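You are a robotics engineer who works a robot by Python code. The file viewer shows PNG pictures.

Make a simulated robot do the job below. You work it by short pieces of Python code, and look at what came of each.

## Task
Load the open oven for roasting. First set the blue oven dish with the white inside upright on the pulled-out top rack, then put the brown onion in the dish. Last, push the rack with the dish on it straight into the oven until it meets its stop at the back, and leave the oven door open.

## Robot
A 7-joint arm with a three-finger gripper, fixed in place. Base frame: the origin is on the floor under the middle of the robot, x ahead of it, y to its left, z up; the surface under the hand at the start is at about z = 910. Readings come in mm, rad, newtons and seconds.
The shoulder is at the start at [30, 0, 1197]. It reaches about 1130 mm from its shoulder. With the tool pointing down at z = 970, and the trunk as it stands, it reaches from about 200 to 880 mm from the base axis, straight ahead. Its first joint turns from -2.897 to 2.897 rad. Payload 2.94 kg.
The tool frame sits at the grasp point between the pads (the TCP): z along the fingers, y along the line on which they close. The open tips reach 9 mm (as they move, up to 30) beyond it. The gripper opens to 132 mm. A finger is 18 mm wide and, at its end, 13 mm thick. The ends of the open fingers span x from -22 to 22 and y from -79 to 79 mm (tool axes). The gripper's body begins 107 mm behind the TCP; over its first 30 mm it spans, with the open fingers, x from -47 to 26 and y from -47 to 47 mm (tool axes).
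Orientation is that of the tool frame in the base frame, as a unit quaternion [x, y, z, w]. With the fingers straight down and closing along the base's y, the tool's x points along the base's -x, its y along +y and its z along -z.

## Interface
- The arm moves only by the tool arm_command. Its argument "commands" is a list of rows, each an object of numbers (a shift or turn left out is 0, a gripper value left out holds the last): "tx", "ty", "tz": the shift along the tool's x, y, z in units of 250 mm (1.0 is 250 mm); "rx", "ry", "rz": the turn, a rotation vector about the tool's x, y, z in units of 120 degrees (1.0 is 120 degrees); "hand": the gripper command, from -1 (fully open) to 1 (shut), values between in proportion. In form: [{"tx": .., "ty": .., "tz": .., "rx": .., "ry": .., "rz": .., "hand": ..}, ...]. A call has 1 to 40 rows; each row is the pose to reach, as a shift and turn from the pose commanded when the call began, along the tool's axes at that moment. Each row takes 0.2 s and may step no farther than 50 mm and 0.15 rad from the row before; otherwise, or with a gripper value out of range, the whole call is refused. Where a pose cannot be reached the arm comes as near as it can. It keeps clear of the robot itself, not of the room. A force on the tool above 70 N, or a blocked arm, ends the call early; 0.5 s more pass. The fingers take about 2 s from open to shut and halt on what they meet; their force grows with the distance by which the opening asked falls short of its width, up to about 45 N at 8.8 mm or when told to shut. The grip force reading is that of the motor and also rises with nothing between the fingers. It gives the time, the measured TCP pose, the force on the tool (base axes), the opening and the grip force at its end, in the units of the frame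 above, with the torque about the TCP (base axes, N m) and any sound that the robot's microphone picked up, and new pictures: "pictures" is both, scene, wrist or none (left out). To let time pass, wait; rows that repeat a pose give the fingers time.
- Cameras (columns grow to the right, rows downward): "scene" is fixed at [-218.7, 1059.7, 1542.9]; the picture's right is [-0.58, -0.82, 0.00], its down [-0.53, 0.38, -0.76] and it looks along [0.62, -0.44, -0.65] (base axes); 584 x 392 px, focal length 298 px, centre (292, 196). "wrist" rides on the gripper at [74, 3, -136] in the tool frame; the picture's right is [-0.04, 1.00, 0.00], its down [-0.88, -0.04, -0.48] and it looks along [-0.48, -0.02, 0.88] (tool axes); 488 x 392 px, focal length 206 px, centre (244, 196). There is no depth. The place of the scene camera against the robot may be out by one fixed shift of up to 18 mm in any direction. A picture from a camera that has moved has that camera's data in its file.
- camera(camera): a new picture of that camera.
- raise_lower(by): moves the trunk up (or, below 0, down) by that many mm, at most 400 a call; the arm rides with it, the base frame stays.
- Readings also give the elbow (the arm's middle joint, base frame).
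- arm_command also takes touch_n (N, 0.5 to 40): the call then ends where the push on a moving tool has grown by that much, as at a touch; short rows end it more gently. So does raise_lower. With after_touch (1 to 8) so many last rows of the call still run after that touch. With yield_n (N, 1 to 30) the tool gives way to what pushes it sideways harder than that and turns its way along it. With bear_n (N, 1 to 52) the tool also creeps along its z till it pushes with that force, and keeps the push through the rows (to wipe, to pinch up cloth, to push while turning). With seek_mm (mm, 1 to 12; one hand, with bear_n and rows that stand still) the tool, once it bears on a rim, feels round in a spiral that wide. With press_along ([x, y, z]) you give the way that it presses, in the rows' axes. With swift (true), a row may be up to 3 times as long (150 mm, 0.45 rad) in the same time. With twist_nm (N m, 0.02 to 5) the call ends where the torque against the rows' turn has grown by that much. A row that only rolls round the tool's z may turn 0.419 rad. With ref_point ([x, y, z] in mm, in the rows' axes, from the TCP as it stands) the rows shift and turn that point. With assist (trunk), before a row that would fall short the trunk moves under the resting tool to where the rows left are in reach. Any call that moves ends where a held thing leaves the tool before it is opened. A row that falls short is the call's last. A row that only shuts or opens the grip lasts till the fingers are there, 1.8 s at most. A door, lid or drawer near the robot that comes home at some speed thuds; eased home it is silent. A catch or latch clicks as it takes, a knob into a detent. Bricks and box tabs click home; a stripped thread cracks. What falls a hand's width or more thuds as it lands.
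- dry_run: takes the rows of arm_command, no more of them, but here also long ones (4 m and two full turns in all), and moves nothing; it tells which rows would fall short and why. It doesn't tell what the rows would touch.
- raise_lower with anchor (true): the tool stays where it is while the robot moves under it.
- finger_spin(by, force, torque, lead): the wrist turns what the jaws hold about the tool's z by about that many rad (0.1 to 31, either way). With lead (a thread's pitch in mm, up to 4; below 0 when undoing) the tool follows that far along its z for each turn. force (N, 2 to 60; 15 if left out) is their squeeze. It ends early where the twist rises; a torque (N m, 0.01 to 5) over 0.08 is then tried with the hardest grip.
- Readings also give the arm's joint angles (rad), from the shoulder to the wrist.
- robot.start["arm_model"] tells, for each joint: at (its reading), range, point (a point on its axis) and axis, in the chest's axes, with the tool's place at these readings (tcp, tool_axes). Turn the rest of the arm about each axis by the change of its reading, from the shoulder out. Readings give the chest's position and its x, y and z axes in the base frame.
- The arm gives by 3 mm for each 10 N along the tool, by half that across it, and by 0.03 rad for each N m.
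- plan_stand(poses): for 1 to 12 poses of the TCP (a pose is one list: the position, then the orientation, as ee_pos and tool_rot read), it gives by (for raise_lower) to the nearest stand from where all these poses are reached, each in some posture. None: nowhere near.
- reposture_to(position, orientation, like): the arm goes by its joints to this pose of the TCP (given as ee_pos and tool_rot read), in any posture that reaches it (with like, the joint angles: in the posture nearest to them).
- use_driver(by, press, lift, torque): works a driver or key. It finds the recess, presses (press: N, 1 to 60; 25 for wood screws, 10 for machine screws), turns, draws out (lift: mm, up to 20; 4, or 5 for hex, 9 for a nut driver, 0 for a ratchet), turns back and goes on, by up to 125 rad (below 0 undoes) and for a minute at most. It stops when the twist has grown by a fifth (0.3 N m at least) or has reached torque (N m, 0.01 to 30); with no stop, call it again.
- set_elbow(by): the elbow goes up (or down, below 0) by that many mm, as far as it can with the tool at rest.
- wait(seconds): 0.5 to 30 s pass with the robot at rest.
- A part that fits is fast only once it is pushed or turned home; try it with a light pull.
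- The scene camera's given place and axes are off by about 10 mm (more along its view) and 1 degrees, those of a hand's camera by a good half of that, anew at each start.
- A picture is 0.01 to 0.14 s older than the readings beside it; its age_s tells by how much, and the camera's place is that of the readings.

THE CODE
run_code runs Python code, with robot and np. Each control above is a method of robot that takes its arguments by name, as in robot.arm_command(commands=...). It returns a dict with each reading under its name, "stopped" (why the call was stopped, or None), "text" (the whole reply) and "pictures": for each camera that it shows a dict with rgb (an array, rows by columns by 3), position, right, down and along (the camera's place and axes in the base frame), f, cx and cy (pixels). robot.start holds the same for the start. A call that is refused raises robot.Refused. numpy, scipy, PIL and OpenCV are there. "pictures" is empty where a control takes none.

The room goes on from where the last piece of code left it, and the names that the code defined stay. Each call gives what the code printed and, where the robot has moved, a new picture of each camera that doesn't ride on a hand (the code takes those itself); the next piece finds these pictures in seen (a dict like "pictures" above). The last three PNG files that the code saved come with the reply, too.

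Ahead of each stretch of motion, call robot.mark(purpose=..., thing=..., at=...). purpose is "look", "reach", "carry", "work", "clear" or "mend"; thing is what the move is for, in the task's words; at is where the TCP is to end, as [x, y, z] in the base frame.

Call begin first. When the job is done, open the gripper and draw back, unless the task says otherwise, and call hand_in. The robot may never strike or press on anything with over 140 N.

Request:
begin()

```text
The code runs in /workdir/runs/start0.
clock: 0.0
ee_pos: [602.4, 196.8, 1289.1]
tool_rot: [0.0, 1.0, -0.001, -0.002]
contact_force: [0.8, 0.0, 0.4]
wrist_torque: [-0.01, 0.0, 0.02]
opening: 132.1
finger_force: 0.1
joint angles: [-0.33, 0.248, 0.178, 1.34, 0.0, 1.372, 0.33]
elbow: [204.1, 60.9, 1598.5]
trunk travel left (down, up): [-261.0, 279.0]
chest position: [5.8, 2.7, 1196.8]
chest axes: [[1.0, 0.0, -0.0045], [0.0, 1.0, -0.0023], [0.0045, 0.0023, 1.0]]
at 0 s; pictures: scene
```

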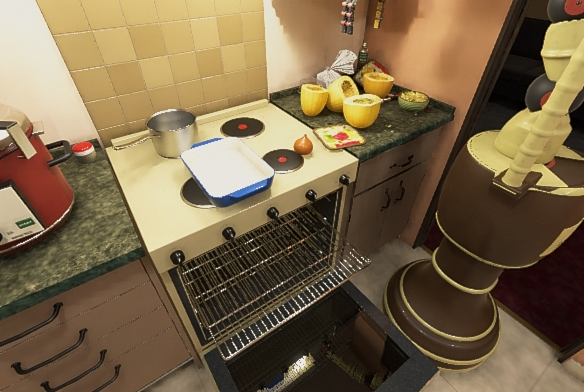

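```python
from PIL import Image
import pickle
print({k:v for k,v in robot.start.items() if k not in('pictures',)})
def save(p,name,s=2,crop=None):
    im=Image.fromarray(p['rgb'])
    if crop: im=im.crop(crop)
    im.resize((im.width*s,im.height*s),Image.LANCZOS).save(name)
S0=robot.camera(camera='scene')['pictures']['scene']
W0=robot.camera(camera='wrist')['pictures']['wrist']
for p in (S0,W0): print({k:v for k,v in p.items() if k!='rgb'})
save(S0,'s0.png',3); save(W0,'w0.png',3)
```

```text
{'stopped': None, 'text': 'clock: 0.0\nee_pos: [602.4, 196.8, 1289.1]\ntool_rot: [0.0, 1.0, -0.001, -0.002]\ncontact_force: [0.8, 0.0, 0.4]\nwrist_torque: [-0.01, 0.0, 0.02]\nopening: 132.1\nfinger_force: 0.1\njoint angles: [-0.33, 0.248, 0.178, 1.34, 0.0, 1.372, 0.33]\nelbow: [204.1, 60.9, 1598.5]\ntrunk travel left (down, up): [-261.0, 279.0]\nchest position: [5.8, 2.7, 1196.8]\nchest axes: [[1.0, 0.0, -0.0045], [0.0, 1.0, -0.0023], [0.0045, 0.0023, 1.0]]', 'clock': 0.0, 'ee_pos': [602.4, 196.8, 1289.1], 'tool_rot': [0.0, 1.0, -0.001, -0.002], 'contact_force': [0.8, 0.0, 0.4], 'wrist_torque': [-0.01, 0.0, 0.02], 'opening': 132.1, 'finger_force': 0.1, 'joint angles': [-0.33, 0.248, 0.178, 1.34, 0.0, 1.372, 0.33], 'elbow': [204.1, 60.9, 1598.5], 'trunk travel left (down, up)': [-261.0, 279.0], 'chest position': [5.8, 2.7, 1196.8], 'chest axes': [[1.0, 0.0, -0.0045], [0.0, 1.0, -0.0023], [0.0045, 0.0023, 1.0]], 'arm_model': {'at': [-0.33074, 0.24714, 0.1775, 1.34076, 0.0, 1.37253, 0.33074], 'range': [[-2.86234, 2.86234], [-1.46608, 2.05949], [-0.45379, 1.65806], [0.03491, 2.56563], [-2.86234, 2.86234], [-2.00713, 2.00713], [-3.00197, 3.00197]], 'point': [[25.5, -2.4, -176.8], [24.7, -2.8, 1.2], [75.4, 14.5, 218.3], [197.6, 56.2, 405.5], [327.7, 100.9, 421.4], [588.4, 190.4, 368.5],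 [589.0, 190.7, 298.5]], 'axis': [[0.0045, 0.0023, -1.0], [-0.3247, 0.9458, 0.0008], [-0.3247, 0.9458, 0.0008], [-0.3247, 0.9458, 0.0008], [0.9288, 0.319, -0.1886], [-0.3247, 0.9458, 0.0008], [0.0079, 0.0036, -1.0]], 'slides': [False, False, False, False, False, False, False], 'tcp': [590.5, 191.4, 100.5], 'tool_axes': [[-1.0, 0.0, -0.0079], [0.0, 1.0, 0.0036], [0.0079, 0.0036, -1.0]]}}
{'position': array([-218.7, 1059.7, 1542.9]), 'right': array([-0.5764, -0.8171,  0.    ]), 'down': array([-0.5338,  0.3766, -0.7571]), 'along': array([ 0.6187, -0.4364, -0.6533]), 'f': 297.5, 'cx': 292.0, 'cy': 196.0, 'age_s': 0.094}
{'position': array([ 528.6,  202.1, 1424.5]), 'right': array([ 0.0405,  0.9992, -0.0015]), 'down': array([ 0.8799, -0.0348,  0.4739]), 'along': array([ 0.4734, -0.0205, -0.8806]), 'f': 205.6, 'cx': 244.0, 'cy': 196.0, 'age_s': 0.101}
at 0 s; pictures: s0.png, w0.png
```

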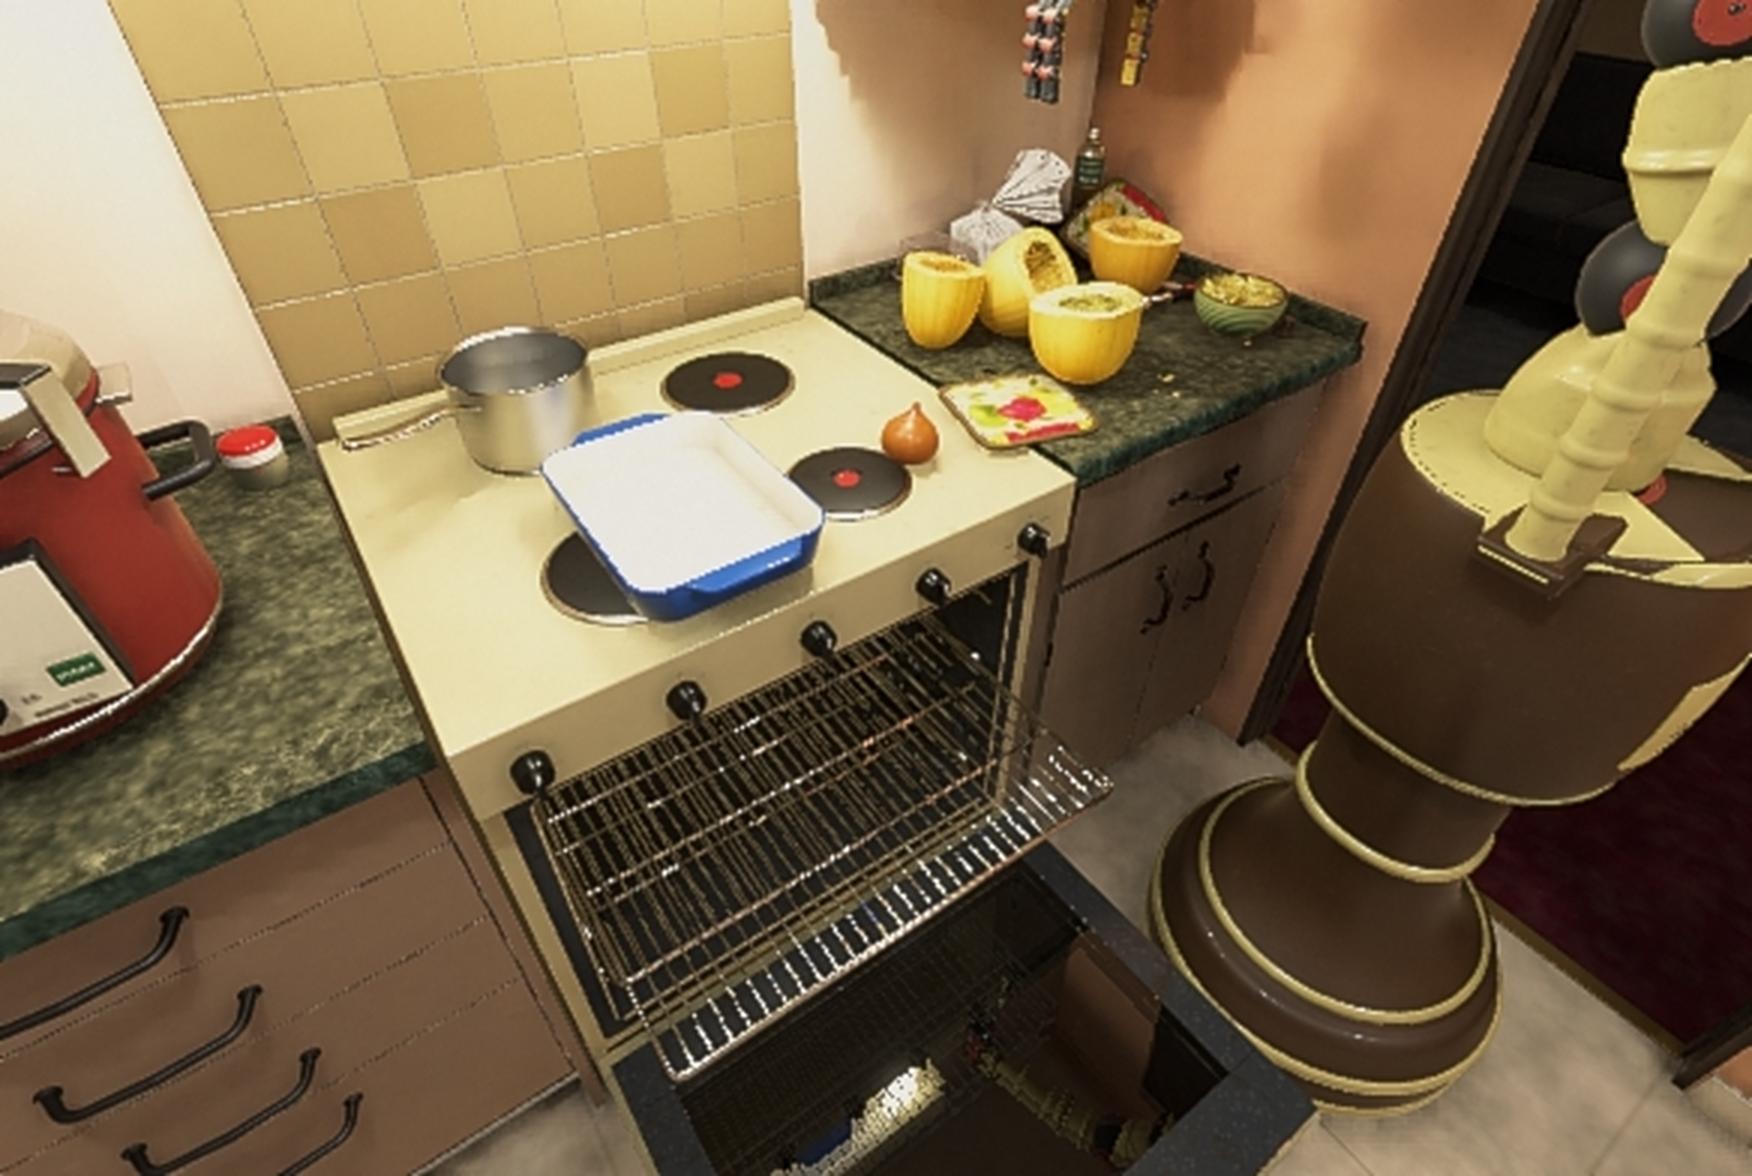

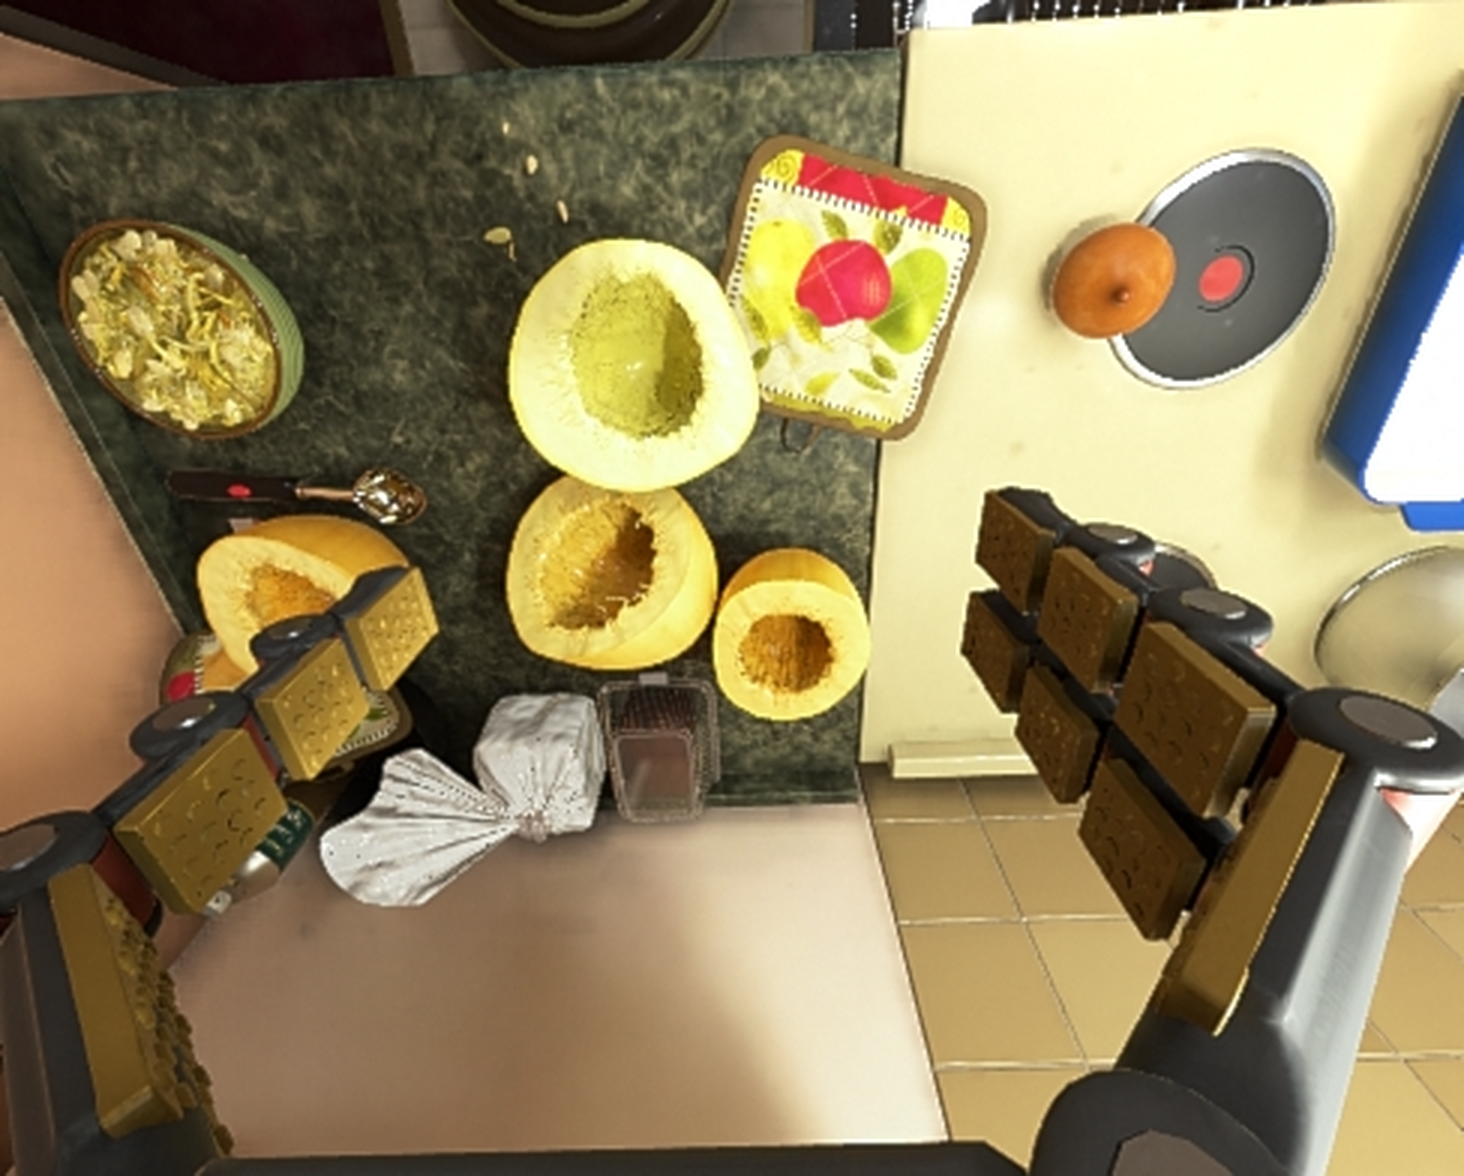

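```python
from scipy.spatial.transform import Rotation as R, Slerp
np.set_printoptions(precision=1,suppress=True,linewidth=150)
def ray(p,u,v):
    d=p['along']+p['right']*(u-p['cx'])/p['f']+p['down']*(v-p['cy'])/p['f']
    return np.array(p['position'],float),d/np.linalg.norm(d)
def onz(p,u,v,z):
    o,d=ray(p,u,v); return o+d*(z-o[2])/d[2]
def onax(p,u,v,ax,val):
    o,d=ray(p,u,v); return o+d*(val-o[ax])/d[ax]
def proj(p,X):
    d=np.array(X,float)-p['position']; z=d@p['along']
    return np.array([p['cx']+p['f']*(d@p['right'])/z,p['cy']+p['f']*(d@p['down'])/z]).T
def tri(*obs):
    A=np.zeros((3,3));b=np.zeros(3);rs=[]
    for p,u,v in obs:
        o,d=ray(p,u,v);M=np.eye(3)-np.outer(d,d);A+=M;b+=M@o;rs.append((o,M))
    X=np.linalg.solve(A,b)
    return X,[round(float(np.linalg.norm(M@(X-o))),1) for o,M in rs]
pairs={'plate dot':((847,479),(1222,279)),'stove corner':((1075,479),(908,32)),'onion tip':((917,403),(1122,297)),'onion c':((910,438),(1114,280)),'stove back':((806,312),(861,762))}
for k,(a,b) in pairs.items():
    print(k,tri((S0,a[0]/3,a[1]/3),(W0,b[0]/3,b[1]/3)),onz(S0,a[0]/3,a[1]/3,910),onz(W0,b[0]/3,b[1]/3,910))
for k,a in {'stove FL':(447,757),'stove BL':(320,445),'plateBR':(728,381)}.items(): print(k,onz(S0,a[0]/3,a[1]/3,910))
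print('front edge wrist',onz(W0,1400/3,8/3,910))
save(S0,'a.png',8,(165,120,325,225))
save(S0,'b.png',6,(150,170,390,375))
```

```text
plate dot (array([557.6, 556.1, 923.3]), [0.1, 0.1]) [574.2 545.3 910. ] [558.4 565.6 910. ]
stove corner (array([406.3, 316. , 913.7]), [2.6, 2.6]) [408.  309.7 910. ] [407.4 318.5 910. ]
onion tip (array([561.2, 447.4, 992.3]), [0.2, 0.2]) [677.5 355.9 910. ] [567.7 494.3 910. ]
onion c (array([553.5, 462.6, 951.2]), [0.1, 0.1]) [607.2 421.1 910. ] [555.8 485.4 910. ]
stove back (array([1028.7,  324.4,  912.4]), [0.2, 0.2]) [1033.   321.7  910. ] [1031.3  325.1  910. ]
stove FL [ 412.6 1081.7  910. ]
stove BL [1046.3 1074.3  910. ]
plateBR [891.7 545.3 910. ]
front edge wrist [408.4 626.1 910. ]
at 0 s; pictures: a.png, b.png
```

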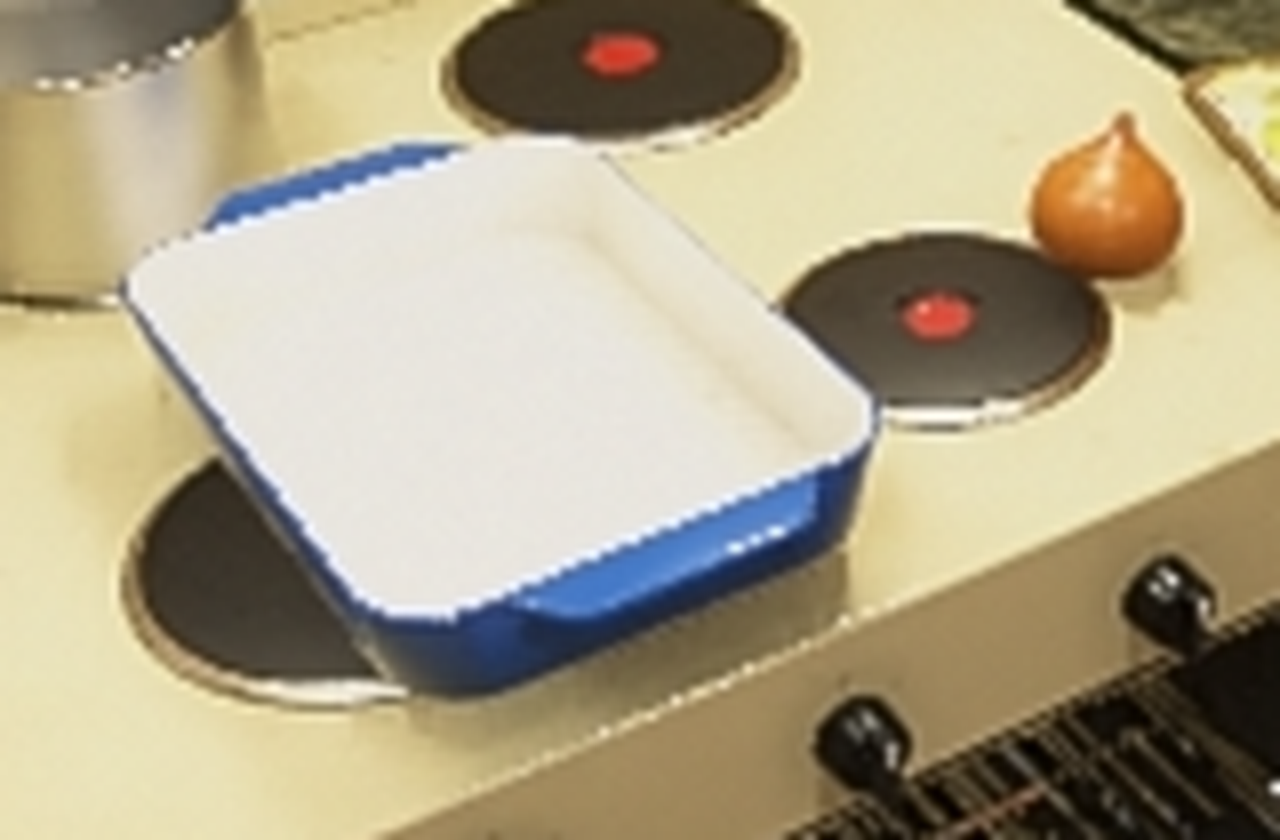

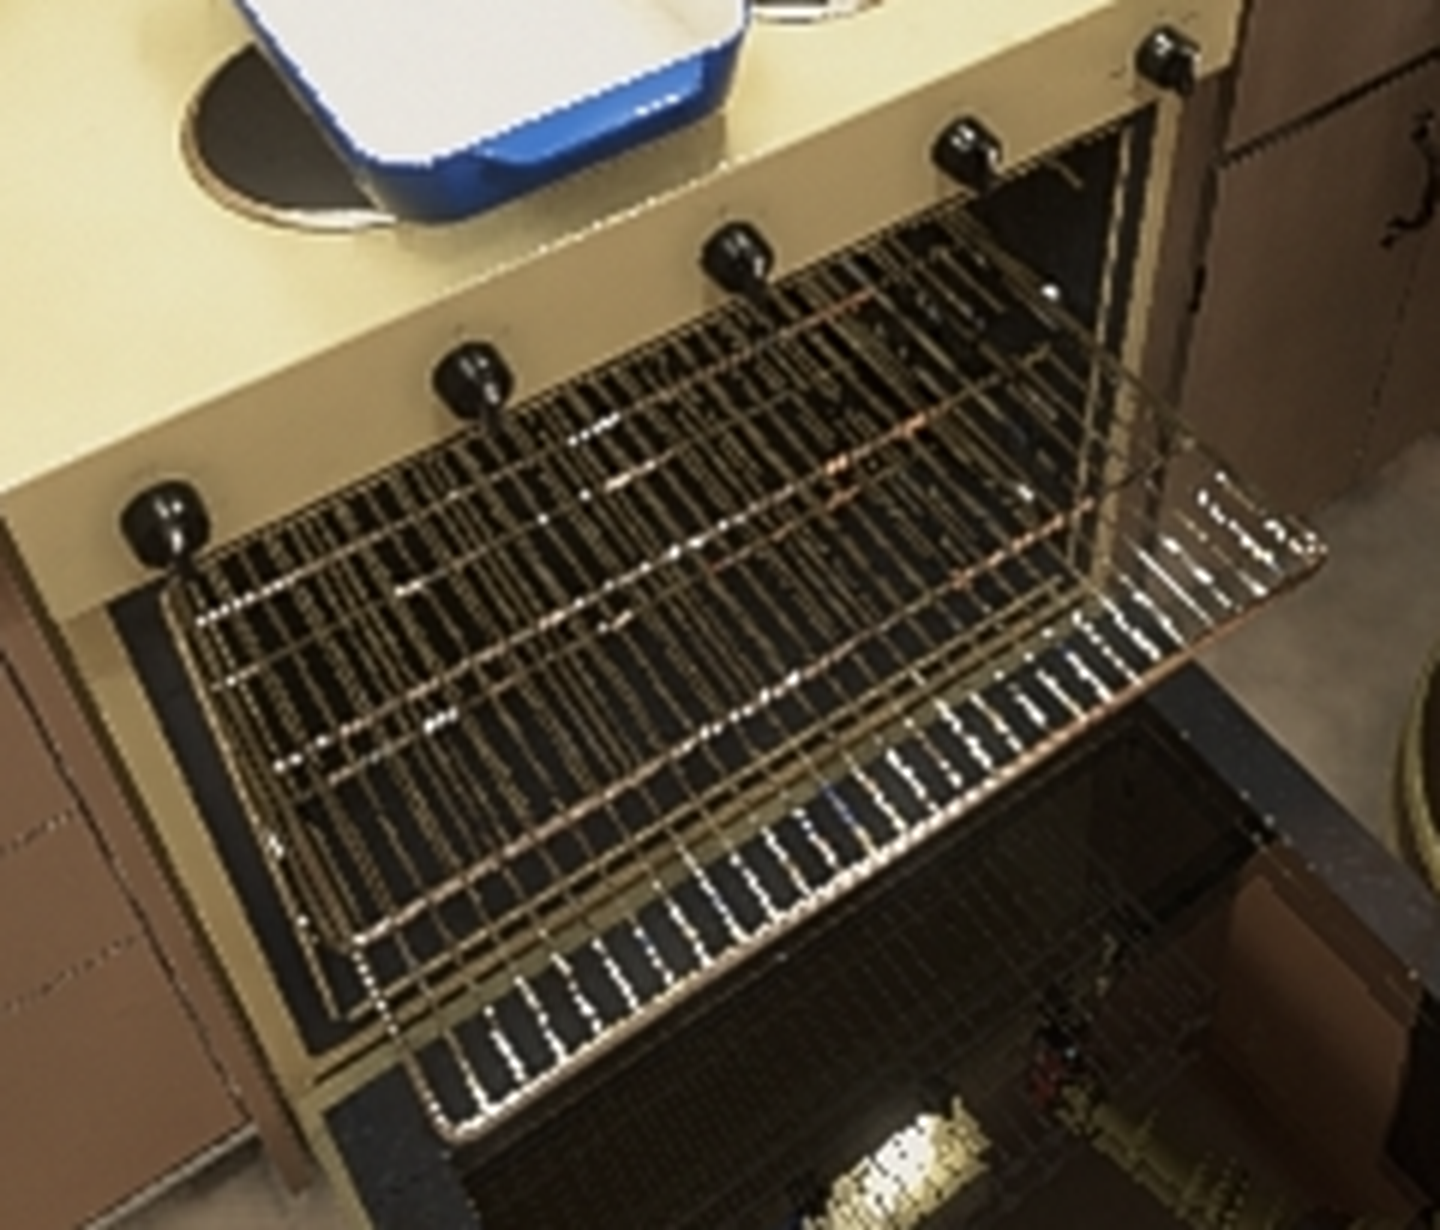

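```python
def b(u,v): return (150+u/6,170+v/6)
def a(u,v): return (165+u/8,120+v/8)
for z in (600,640,660,680,700,720,750):
    print(z,onz(S0,*b(448,1145),z),onz(S0,*b(1335,552),z),onz(S0,*b(355,945),z),onz(S0,*b(1190,440),z),onz(S0,*b(1050,292),z),onz(S0,*b(278,768),z))
print('front plane')
for k,q in {'cav TL':(165,592),'cav BL':(338,1020),'cav TR':(1130,118),'cav BR':(1070,575),'panel BL':(55,625),'hinge L':(310,1085),'panel BR':(1230,65)}.items():
    print(k,[onax(S0,*b(*q),0,x) for x in (410,430,450)])
for q in [(165,525),(472,380),(737,258),(965,150),(1165,58)]: print('knob',onax(S0,*b(*q),0,400))
for z in (960,970,980,990):
    print(z,[onz(S0,*a(*q),z) for q in [(122,290),(365,605),(450,618),(865,445),(878,405),(600,150),(520,135),(160,245),(530,605),(580,620),(810,520),(220,200),(400,143)]])
for z in (960,970,980,990):
    print(z,[onz(W0,q[0]/3,q[1]/3,z) for q in [(1364,480),(1380,503),(1464,503),(1464,245),(1410,527)]])
print(onz(W0,1325/3,445/3,915),onz(W0,1464/3,100/3,915))
save(W0,'a.png',8,(400,0,488,200))
```

```text
600 [ 179.8 1022.1  600. ] [176.6 400.7 600. ] [ 299.8 1019.2  600. ] [298.7 412.4 600. ] [463.1 398.8 600. ] [ 422.8 1013.7  600. ]
640 [ 162.9 1023.7  640. ] [159.8 428.7 640. ] [ 277.8 1020.9  640. ] [276.8 439.8 640. ] [434.2 426.8 640. ] [ 395.5 1015.7  640. ]
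660 [ 154.4 1024.5  660. ] [151.5 442.7 660. ] [ 266.8 1021.8  660. ] [265.8 453.6 660. ] [419.7 440.9 660. ] [ 381.9 1016.6  660. ]
680 [ 146.  1025.3  680. ] [143.1 456.7 680. ] [ 255.8 1022.6  680. ] [254.8 467.3 680. ] [405.2 454.9 680. ] [ 368.3 1017.6  680. ]
700 [ 137.5 1026.1  700. ] [134.7 470.6 700. ] [ 244.8 1023.5  700. ] [243.9 481.  700. ] [390.8 468.9 700. ] [ 354.7 1018.6  700. ]
720 [ 129.1 1026.9  720. ] [126.3 484.6 720. ] [ 233.8 1024.4  720. ] [232.9 494.8 720. ] [376.3 482.9 720. ] [ 341.1 1019.6  720. ]
750 [ 116.4 1028.1  750. ] [113.7 505.6 750. ] [ 217.3 1025.6  750. ] [216.4 515.4 750. ] [354.6 503.9 750. ] [ 320.7 1021.   750. ]
front plane
cav TL [array([ 410. , 1033.2,  800.8]), array([ 430. , 1032.4,  777.2]), array([ 450. , 1031.5,  753.6])]
cav BL [array([ 410. , 1037.2,  324.7]), array([ 430. , 1036.5,  286. ]), array([ 450. , 1035.8,  247.2])]
cav TR [array([410. , 394.5, 801.5]), array([430. , 373.3, 777.9]), array([450. , 352.2, 754.3])]
cav BR [array([410. , 394.2, 307.8]), array([430. , 373. , 268.5]), array([450. , 351.8, 229.2])]
panel BL [array([ 410. , 1083.1,  814.7]), array([ 430. , 1083.8,  791.6]), array([ 450. , 1084.6,  768.4])]
hinge L [array([ 410. , 1069.1,  266.6]), array([ 430. , 1069.4,  226. ]), array([ 450. , 1069.7,  185.4])]
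panel BR [array([410. , 305.2, 805.2]), array([430. , 281.2, 781.7]), array([450. , 257.2, 758.2])]
knob [ 400.  1022.4  856.7]
knob [400.  862.3 856.4]
knob [400.  701.3 853.7]
knob [400.  541.2 853.5]
knob [400.  380.6 850.9]
960 [array([738.3, 869.9, 960. ]), array([475.6, 869. , 960. ]), array([450.4, 846.2, 960. ]), array([451.8, 662. , 960. ]), array([472.1, 642.7, 960. ]), array([725.4, 639.4, 960. ]), array([760.7, 664.5, 960. ]), array([764.8, 843. , 960. ]), array([439.9, 818.4, 960. ]), array([421.4, 807.1, 960. ]), array([422.9, 705.8, 960. ]), array([786.7, 806.2, 960. ]), array([787.3, 715.4, 960. ])]
970 [array([721.9, 873.1, 970. ]), array([463.7, 872.3, 970. ]), array([438.9, 849.8, 970. ]), array([440.3, 668.8, 970. ]), array([460.2, 649.9, 970. ]), array([709.2, 646.6, 970. ]), array([743.9, 671.2, 970. ]), array([747.9, 846.7, 970. ]), array([428.6, 822.6, 970. ]), array([410.4, 811.4, 970. ]), array([411.9, 711.9, 970. ]), array([769.5, 810.5, 970. ]), array([770. , 721.3, 970. ])]
980 [array([705.5, 876.4, 980. ]), array([451.8, 875.6, 980. ]), array([427.4, 853.5, 980. ]), array([428.8, 675.6, 980. ]), array([448.3, 657. , 980. ]), array([693. , 653.8, 980. ]), array([727.1, 678. , 980. ]), array([731. , 850.4, 980. ]), array([417.3, 826.7, 980. ]), array([399.4, 815.7, 980. ]), array([400.9, 718. , 980. ]), array([752.2, 814.9, 980. ]), array([752.7, 727.2, 980. ])]
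990 [array([689.1, 879.7, 990. ]), array([439.9, 878.9, 990. ]), array([415.9, 857.1, 990. ]), array([417.3, 682.5, 990. ]), array([436.5, 664.2, 990. ]), array([676.8, 661. , 990. ]), array([710.3, 684.8, 990. ]), array([714.2, 854.1, 990. ]), array([406. , 830.8, 990. ]), array([388.5, 820.1, 990. ]), array([389.9, 724.1, 990. ]), array([735. , 819.2, 990. ]), array([735.5, 733.1, 990. ])]
960 [array([702.3, 687.9, 960. ]), array([722.1, 709. , 960. ]), array([724.8, 775.6, 960. ]), array([541.6, 682.3, 960. ]), array([744. , 742.7, 960. ])]
970 [array([698.5, 677.5, 970. ]), array([717.9, 698.1, 970. ]), array([720.5, 763.3, 970. ]), array([541.4, 672. , 970. ]), array([739.4, 731. , 970. ])]
980 [array([694.8, 667. , 980. ]), array([713.8, 687.2, 980. ]), array([716.3, 750.9, 980. ]), array([541.1, 661.6, 980. ]), array([734.7, 719.4, 980. ])]
990 [array([691. , 656.5, 990. ]), array([709.6, 676.3, 990. ]), array([712.1, 738.6, 990. ]), array([540.8, 651.3, 990. ]), array([730.1, 707.8, 990. ])]
[687.  689.2 915. ] [457.8 685.5 915. ]
at 0 s; pictures: a.png
```

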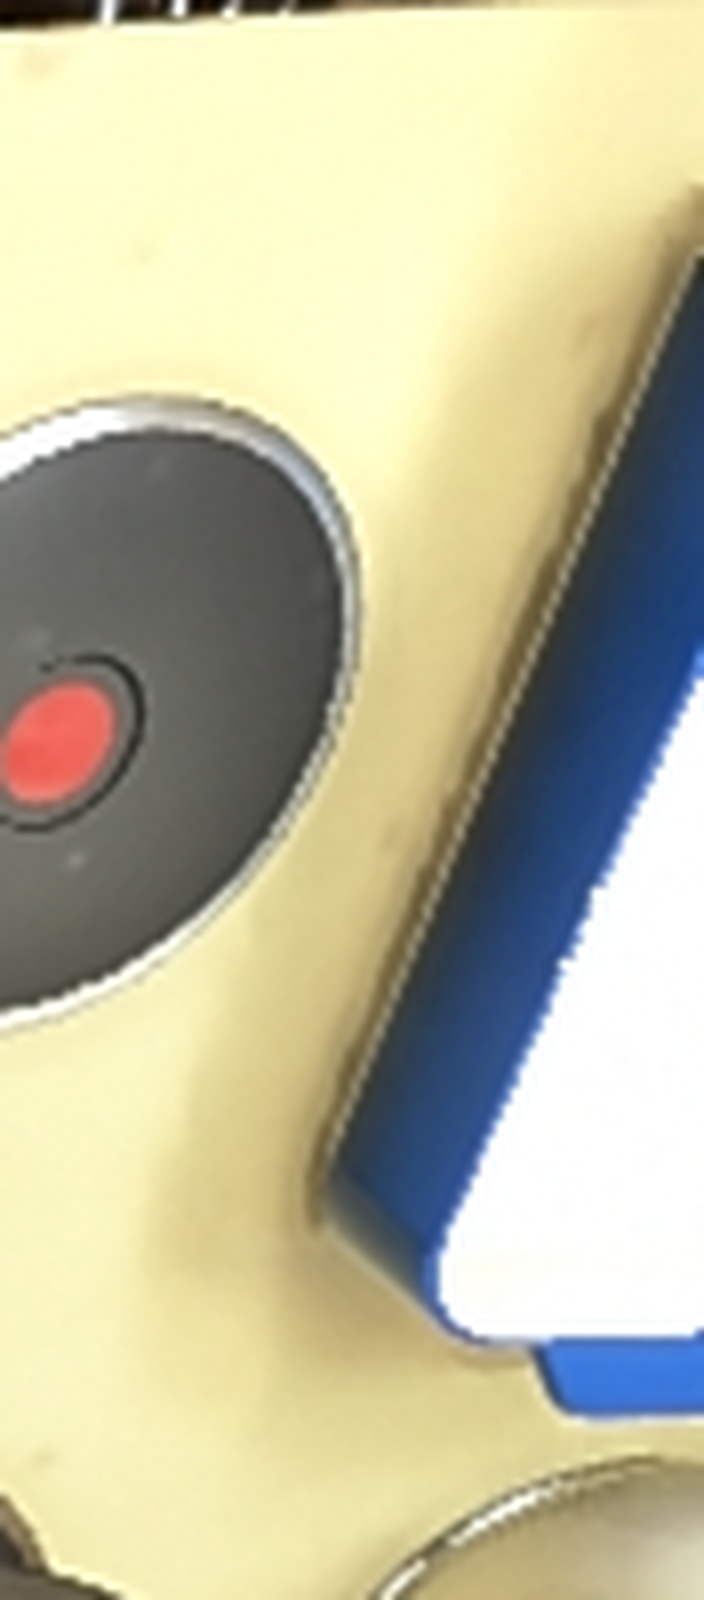

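```python
from scipy.interpolate import CubicSpline, PchipInterpolator
R0=R.from_quat([0,1,0,0])
def Rz(d): return R.from_euler('z',d,degrees=True)
def Rx(d): return R.from_euler('x',d,degrees=True)
def Ry(d): return R.from_euler('y',d,degrees=True)
st={'p':np.array(robot.start['ee_pos']),'R':R.from_quat(robot.start['tool_rot']),'h':-1.0}
def hand_of(w): return 1-2*w/132.
def row(p,Rr,h=None):
    t=st['R'].inv().apply(np.array(p,float)-st['p'])/250
    r=(st['R'].inv()*Rr).as_rotvec()/np.radians(120)
    d=dict(tx=t[0],ty=t[1],tz=t[2],rx=r[0],ry=r[1],rz=r[2])
    if h is not None: d['hand']=float(np.clip(h,-1,1))
    return {k:float(v) for k,v in d.items()}
def dry(poses):
    print(robot.dry_run(commands=[row(p,r) for p,r,*_ in poses])['text'])
def plan(wps,v=40,w=0.12,blend=40,nmin=2,ramp=2.5):
    """wps: (pos, rot, hand or None). Rounded polyline with eased ends; v mm/row, w rad/row"""
    P=[st['p']];Q=[st['R']];H=[st['h']]
    for p,r,h in wps:
        P.append(np.array(p,float));Q.append(r);H.append(H[-1] if h is None else h)
    s=[0]
    for i in range(1,len(P)):
        s.append(s[-1]+max(np.linalg.norm(P[i]-P[i-1])/v,(Q[i-1].inv()*Q[i]).magnitude()/w,1e-3))
    s=np.array(s);P=np.array(P);sl=Slerp(s,R.concatenate(Q));L=s[-1]
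    n=max(nmin,int(np.ceil(L+min(ramp,L+0.5))))
    tt=(np.arange(n)+.5);vel=np.minimum(1,np.minimum(tt,n-tt)/ramp);u=np.cumsum(vel)/vel.sum()*L
    out=[]
    for x in u:
        x=min(x,L);bw=min(blend/v,x,L-x);xs=np.clip(x+np.linspace(-bw,bw,15),0,L)
        p=np.array([np.interp(xs,s,P[:,k]).mean() for k in range(3)])
        out.append((p,sl(xs).mean(),float(np.interp(x,s,H))))
    return out
log=[]
def run(poses,pictures='both',show=True,**kw):
    rows=[row(*q) for q in poses]
    r=robot.arm_command(commands=rows,pictures=pictures,**kw) if pictures else robot.arm_command(commands=rows,**kw)
    if r['stopped'] or 'yield_n' in kw or 'bear_n' in kw:
        st['p']=np.array(r['ee_pos']);st['R']=R.from_quat(r['tool_rot'])
    else:
        st['p']=np.array(poses[-1][0],float);st['R']=poses[-1][1]
    if poses[-1][2] is not None: st['h']=poses[-1][2]
    log.append(r)
    if show: print(len(rows),'rows; stopped:',r['stopped']);print(r['text'])
    return r
Rg=Rx(12)*R0
print(Rg.apply([0,0,100]))
Rp=Rz(-90)*Rg
dry([((570,640,1080),Rg),((570,665,960),Rg),((560,660,1020),Rg),((300,660,1020),Rz(-45)*Rg),((150,690,1000),Rp),((150,690,680),Rp),((230,690,610),Rp)])
```

```text
[  0.   20.8 -97.8]
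would fall short: row 5, 6, 7 (row 5: the arm would meet the robot's body; short by 21.0 mm and 0.122 rad; another posture of the arm reaches the last pose; with assist the robot looks for a place from which the rows are in reach)
at 0 s; pictures: scene
```

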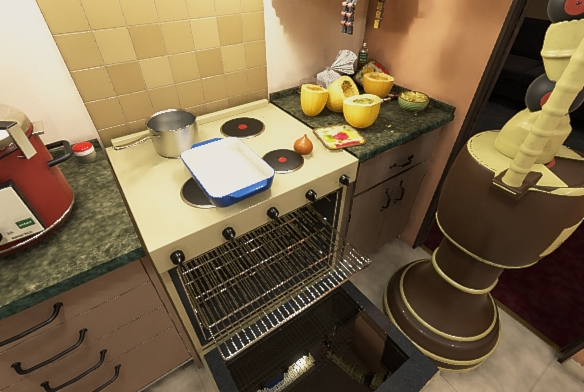

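```python
pre=[((570,640,1080),Rg),((570,665,960),Rg),((560,660,1020),Rg),((330,660,1020),Rz(-45)*Rg)]
for x,y in [(150,600),(170,600),(190,600),(170,690),(190,690),(210,690),(170,560),(170,780)]:
    print(x,y,end=' ');dry(pre+[((x,y,1000),Rp),((x,y,850),Rp),((x,y,720),Rp),((230,y,620),Rp)])
AM=robot.start['arm_model']
def fk(q,chest=None,axes=None):
    chest=np.array(robot.start['chest position']) if chest is None else np.array(chest)
    A=np.array(robot.start['chest axes']).T if axes is None else np.array(axes).T
    Rr=np.eye(3);t=np.zeros(3);pts=[]
    for i in range(7):
        p=np.array(AM['point'][i]);pts.append(chest+A@(Rr@p+t))
        Ri=R.from_rotvec(np.array(AM['axis'][i])*(q[i]-AM['at'][i])).as_matrix()
        t=Rr@(p-Ri@p)+t;Rr=Rr@Ri
    return chest+A@(Rr@np.array(AM['tcp'])+t),R.from_matrix(A@Rr@np.array(AM['tool_axes']).T),np.array(pts)
print(fk(AM['at']))
save(S0,'a.png',5,(440,0,584,280))
```

```text
150 600 would fall short: row 5, 6, 7, 8 (row 5: joint 3, 7 at its end (1 is at the shoulder); short by 18.0 mm and 0.087 rad; another posture of the arm reaches the last pose; with assist the robot looks for a place from which the rows are in reach)
170 600 would fall short: row 5, 6, 7, 8 (row 5: joint 7 at its end (1 is at the shoulder); short by 14.0 mm and 0.07 rad; another posture of the arm reaches the last pose; with assist the robot looks for a place from which the rows are in reach)
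190 600 would fall short: row 5, 6, 7, 8 (row 5: joint 3, 7 at its end (1 is at the shoulder); short by 6.0 mm and 0.035 rad; another posture of the arm reaches the last pose; with assist the robot looks for a place from which the rows are in reach)
170 690 would fall short: row 5, 6, 7, 8 (row 5: joint 4, 7 at its end (1 is at the shoulder); short by 9.0 mm and 0.052 rad; another posture of the arm reaches the last pose; with assist the robot looks for a place from which the rows are in reach)
190 690 would fall short: row 5, 6, 7, 8 (row 5: joint 7 at its end (1 is at the shoulder); short by 17.0 mm and 0.105 rad; another posture of the arm reaches the last pose; with assist the robot looks for a place from which the rows are in reach)
210 690 would fall short: row 6, 7, 8 (row 6: joint 4, 7 at its end (1 is at the shoulder); short by 85.0 mm and 0.017 rad; another posture of the arm reaches the last pose; with assist the robot looks for a place from which the rows are in reach)
170 560 would fall short: row 5, 6, 7, 8 (row 5: joint 3, 7 at its end (1 is at the shoulder); short by 14.0 mm and 0.07 rad; another posture of the arm reaches the last pose; with assist the robot looks for a place from which the rows are in reach)
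170 780 would fall short: row 5, 6, 7, 8 (row 5: the arm would meet the robot's body; short by 44.0 mm and 0.175 rad; the last pose is in reach with the trunk moved by -50.0 mm; with assist the robot looks for a place from which the rows are in reach)
(array([ 596.8,  194.3, 1294.2]), Rotation.from_matrix(array([[-1., -0.,  0.],
                            [ 0.,  1.,  0.],
                            [-0.,  0., -1.]])), array([[  30.5,   -0.1, 1019.9],
       [  30.5,   -0.1, 1197.9],
       [  82.2,   17.7, 1414.7],
       [ 205.2,   59.8, 1601.3],
       [ 335.4,  104.6, 1616.5],
       [ 595.9,  193.9, 1562.2],
       [ 596.1,  194.1, 1492.2]]))
at 0 s; pictures: scene, a.png
```

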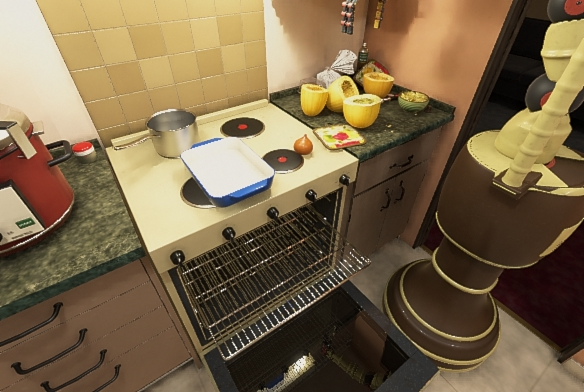

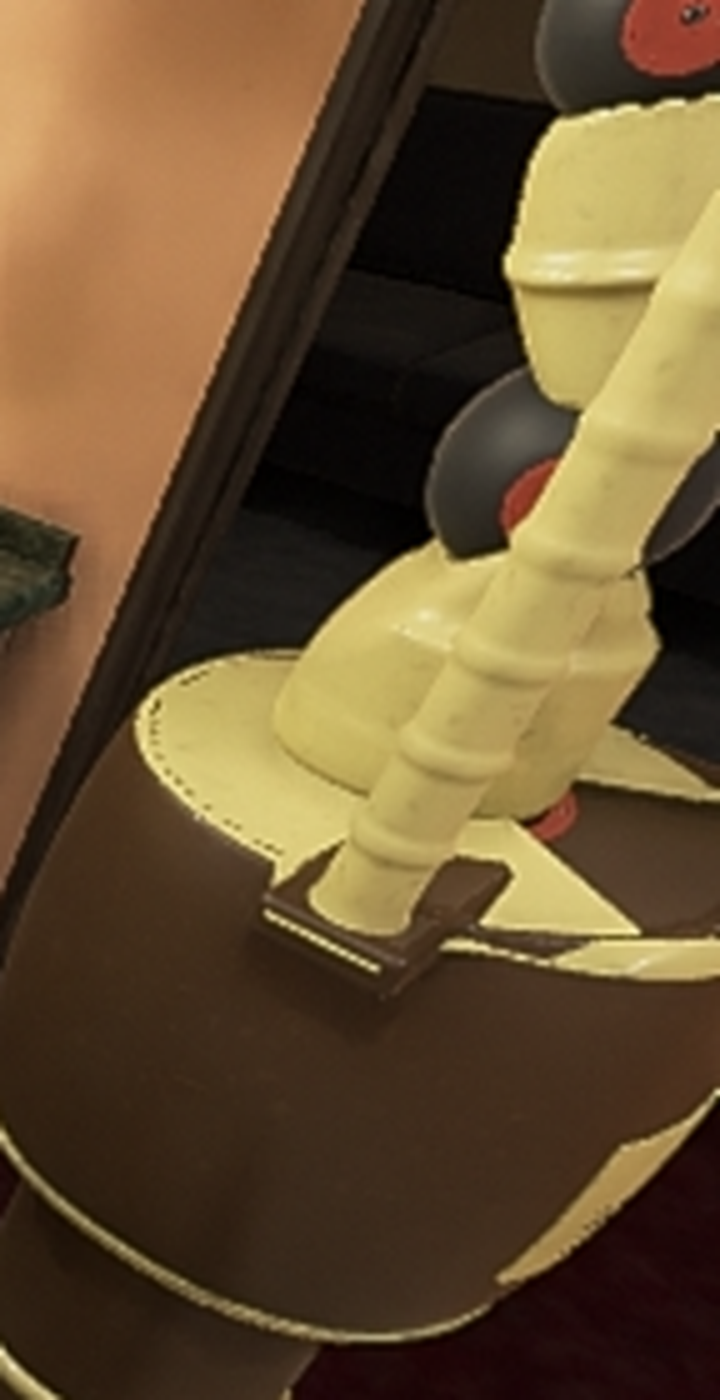

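```python
Rg=Rx(12)*Rz(180)*R0;Rp=Rz(-90)*Rg
pre=[((585,420,1200),Rx(6)*Rz(90)*R0),((570,640,1080),Rg),((570,665,960),Rg),((560,660,1020),Rg),((330,660,1020),Rz(-45)*Rg)]
for x,y in [(130,600),(150,600),(170,600),(150,650),(170,650),(170,690),(190,690),(130,570)]:
    print(x,y,end=' ');dry(pre+[((x,y,1000),Rp),((x,y,850),Rp),((x,y,720),Rp),((230,y,620),Rp)])
print(tri((S0,440+360/5,910/5)) if 0 else [onz(S0,440+360/5,910/5,z) for z in (1000,1020,1040)])
```

```text
130 600 would fall short: row 2, 3, 4, 5, 6, 7, 8, 9 (row 2: joint 7 at its end (1 is at the shoulder); short by 44.0 mm and 0.838 rad; another posture of the arm reaches the last pose; with assist the robot looks for a place from which the rows are in reach)
150 600 would fall short: row 2, 3, 4, 5, 6, 7, 8, 9 (row 2: joint 7 at its end (1 is at the shoulder); short by 44.0 mm and 0.838 rad; another posture of the arm reaches the last pose; with assist the robot looks for a place from which the rows are in reach)
170 600 would fall short: row 2, 3, 4, 5, 8 (row 2: joint 7 at its end (1 is at the shoulder); short by 44.0 mm and 0.838 rad; another posture of the arm reaches the last pose; with assist the robot looks for a place from which the rows are in reach)
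150 650 would fall short: row 2, 3, 4, 5, 6, 7, 8, 9 (row 2: joint 7 at its end (1 is at the shoulder); short by 44.0 mm and 0.838 rad; another posture of the arm reaches the last pose; with assist the robot looks for a place from which the rows are in reach)
170 650 would fall short: row 2, 3, 4, 5, 6, 8, 9 (row 2: joint 7 at its end (1 is at the shoulder); short by 44.0 mm and 0.838 rad; another posture of the arm reaches the last pose; with assist the robot looks for a place from which the rows are in reach)
170 690 would fall short: row 2, 3, 4, 5, 6, 7, 8, 9 (row 2: joint 7 at its end (1 is at the shoulder); short by 44.0 mm and 0.838 rad; another posture of the arm reaches the last pose; with assist the robot looks for a place from which the rows are in reach)
190 690 would fall short: row 2, 3, 4, 5, 6, 7, 8, 9 (row 2: joint 7 at its end (1 is at the shoulder); short by 44.0 mm and 0.838 rad; another posture of the arm reaches the last pose; with assist the robot looks for a place from which the rows are in reach)
130 570 would fall short: row 2, 3, 4, 5, 6, 7, 8, 9 (row 2: joint 7 at its end (1 is at the shoulder); short by 44.0 mm and 0.838 rad; another posture of the arm reaches the last pose; with assist the robot looks for a place from which the rows are in reach)
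[array([ -27.5,  129.5, 1000. ]), array([ -34.5,  163.7, 1020. ]), array([ -41.6,  198. , 1040. ])]
at 0 s; pictures: scene
```

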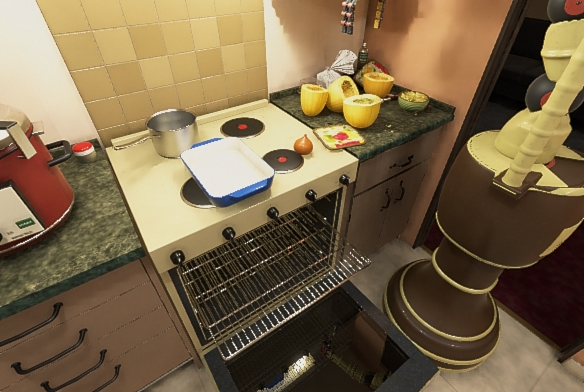

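```python
def mkrows(poses):
    rows=[];prev=np.zeros(3)
    for q in poses:
        d=row(*q);r=np.array([d['rx'],d['ry'],d['rz']]);n=np.linalg.norm(r)
        if n>1e-6:
            alt=r/n*(n-3.0)
            if np.linalg.norm(alt-prev)<np.linalg.norm(r-prev): r=alt
        prev=r;d.update(rx=float(r[0]),ry=float(r[1]),rz=float(r[2]));rows.append(d)
    return rows
def dry(poses):
    try: print(robot.dry_run(commands=mkrows([(p,r) for p,r,*_ in poses]))['text'])
    except robot.Refused as e: print('refused',e)
print(mkrows(pre))
for x,y in [(130,600),(150,600),(170,600),(150,650),(170,650),(170,690),(190,690),(130,570)]:
    print(x,y,end=' ');dry(pre+[((x,y,1000),Rp),((x,y,850),Rp),((x,y,720),Rp),((230,y,620),Rp)])
```

```text
[{'tx': 0.06817742151289238, 'ty': 0.893511289243554, 'tz': 0.35488924355378204, 'rx': -0.03851900296671111, 'ry': -0.04151613713620192, 'rz': -0.7493228106592108}, {'tx': 0.1262604710976445, 'ty': 1.7744697644511787, 'tz': 0.833364451177744, 'rx': 0.002983955372522159, 'ry': -0.1583051514341857, 'rz': -1.4918208730873361}, {'tx': 0.1243408806955965, 'ty': 1.8754295596522026, 'tz': 1.3131596522017392, 'rx': 0.002983955372522159, 'ry': -0.1583051514341857, 'rz': -1.4918208730873361}, {'tx': 0.16530047589762048, 'ty': 1.8549497620511906, 'tz': 1.0733620511897441, 'rx': 0.002983955372522159, 'ry': -0.1583051514341857, 'rz': -1.4918208730873361}, {'tx': 1.0852931159344208, 'ty': 1.8549534420327907, 'tz': 1.0770420327898362, 'rx': 0.05053687031692416, 'ry': -0.11976675703622922, 'rz': -1.119805100993723}]
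130 600 would fall short: row 6, 7, 8, 9 (row 6: the arm would meet the robot's body; short by 31.0 mm and 0.122 rad; another posture of the arm reaches the last pose; with assist the robot looks for a place from which the rows are in reach)
150 600 would fall short: row 6, 7, 8, 9 (row 6: the arm would meet the robot's body; short by 11.0 mm and 0.052 rad; another posture of the arm reaches the last pose; with assist the robot looks for a place from which the rows are in reach)
170 600 every row is in reach
150 650 would fall short: row 6, 7, 8, 9 (row 6: the arm would meet the robot's body; short by 15.0 mm and 0.07 rad; another posture of the arm reaches the last pose; with assist the robot looks for a place from which the rows are in reach)
170 650 would fall short: row 8, 9 (row 8: the arm would meet the robot's body; short by 76.0 mm and 0.0 rad; another posture of the arm reaches the last pose; with assist the robot looks for a place from which the rows are in reach)
170 690 would fall short: row 7, 8, 9 (row 7: the arm would meet the robot's body; short by 27.0 mm and 0.0 rad; another posture of the arm reaches the last pose; with assist the robot looks for a place from which the rows are in reach)
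190 690 would fall short: row 7, 8, 9 (row 7: the arm would meet the robot's body; short by 9.0 mm and 0.0 rad; another posture of the arm reaches the last pose; with assist the robot looks for a place from which the rows are in reach)
130 570 would fall short: row 6, 7, 8, 9 (row 6: the arm would meet the robot's body; short by 30.0 mm and 0.105 rad; another posture of the arm reaches the last pose; with assist the robot looks for a place from which the rows are in reach)
at 0 s; pictures: scene
```

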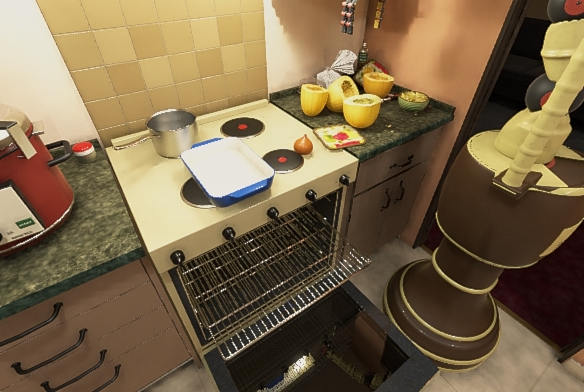

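```python
def run(poses,pictures='both',show=True,**kw):
    rows=mkrows(poses)
    r=robot.arm_command(commands=rows,pictures=pictures,**kw) if pictures else robot.arm_command(commands=rows,**kw)
    if r['stopped'] or 'yield_n' in kw or 'bear_n' in kw:
        st['p']=np.array(r['ee_pos']);st['R']=R.from_quat(r['tool_rot'])
    else:
        st['p']=np.array(poses[-1][0],float);st['R']=poses[-1][1]
    if poses[-1][2] is not None: st['h']=poses[-1][2]
    log.append(r)
    if show: print(len(rows),'rows; stopped:',r['stopped']);print(r['text'])
    return r
Rg=Rx(10)*Ry(-20)*R0
zt=Rg.apply([0,0,1]);print(zt*100)
G=np.array([572,664,965.])
for x,y in [(200,520),(200,560),(200,600),(180,520)]:
    print(x,y,end=' ');dry([(G-100*zt,Rg),(G,Rg),(G+[0,0,50],Rg),((x,y,1010),Rg),((x,y,850),Rg),((x,y,700),Rg),((390,600,660),Rg),((390,600,610),Rg)])
robot.mark(purpose='reach',thing='blue oven dish',at=G.tolist())
r=run(plan([(G-100*zt+[0,-20,40],Rg,hand_of(56)),(G-95*zt,Rg,hand_of(56))],v=45))
S1,W1=r['pictures']['scene'],r['pictures']['wrist']
save(W1,'w.png',3);save(S1,'s.png',5,(150,0,430,230))
```

```text
[ 34.2  16.3 -92.5]
200 520 every row is in reach
200 560 every row is in reach
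200 600 every row is in reach
180 520 would fall short: row 5, 6, 7 (row 5: the arm would meet the robot's body; short by 138.0 mm and 0.0 rad; another posture of the arm reaches the last pose; with assist the robot looks for a place from which the rows are in reach)
15 rows; stopped: None
clock: 4.1
ee_pos: [538.3, 648.0, 1054.4]
tool_rot: [0.015, 0.981, 0.087, 0.173]
contact_force: [-0.5, 1.7, -0.1]
wrist_torque: [-0.02, -0.01, 0.01]
opening: 56.0
finger_force: 0.0
joint angles: [-0.967, 0.644, 0.318, 1.103, -0.283, 0.745, 1.175]
elbow: [224.2, 279.8, 1467.4]
joints allow a turn about the tool's z of: [1.745, -4.189]
trunk travel left (down, up): [-261.0, 279.0]
chest position: [4.7, 8.0, 1195.9]
chest axes: [[1.0, 0.0, -0.0039], [0.0, 1.0, -0.0057], [0.0039, 0.0057, 1.0]]
at 4 s; pictures: scene, w.png, s.png
```

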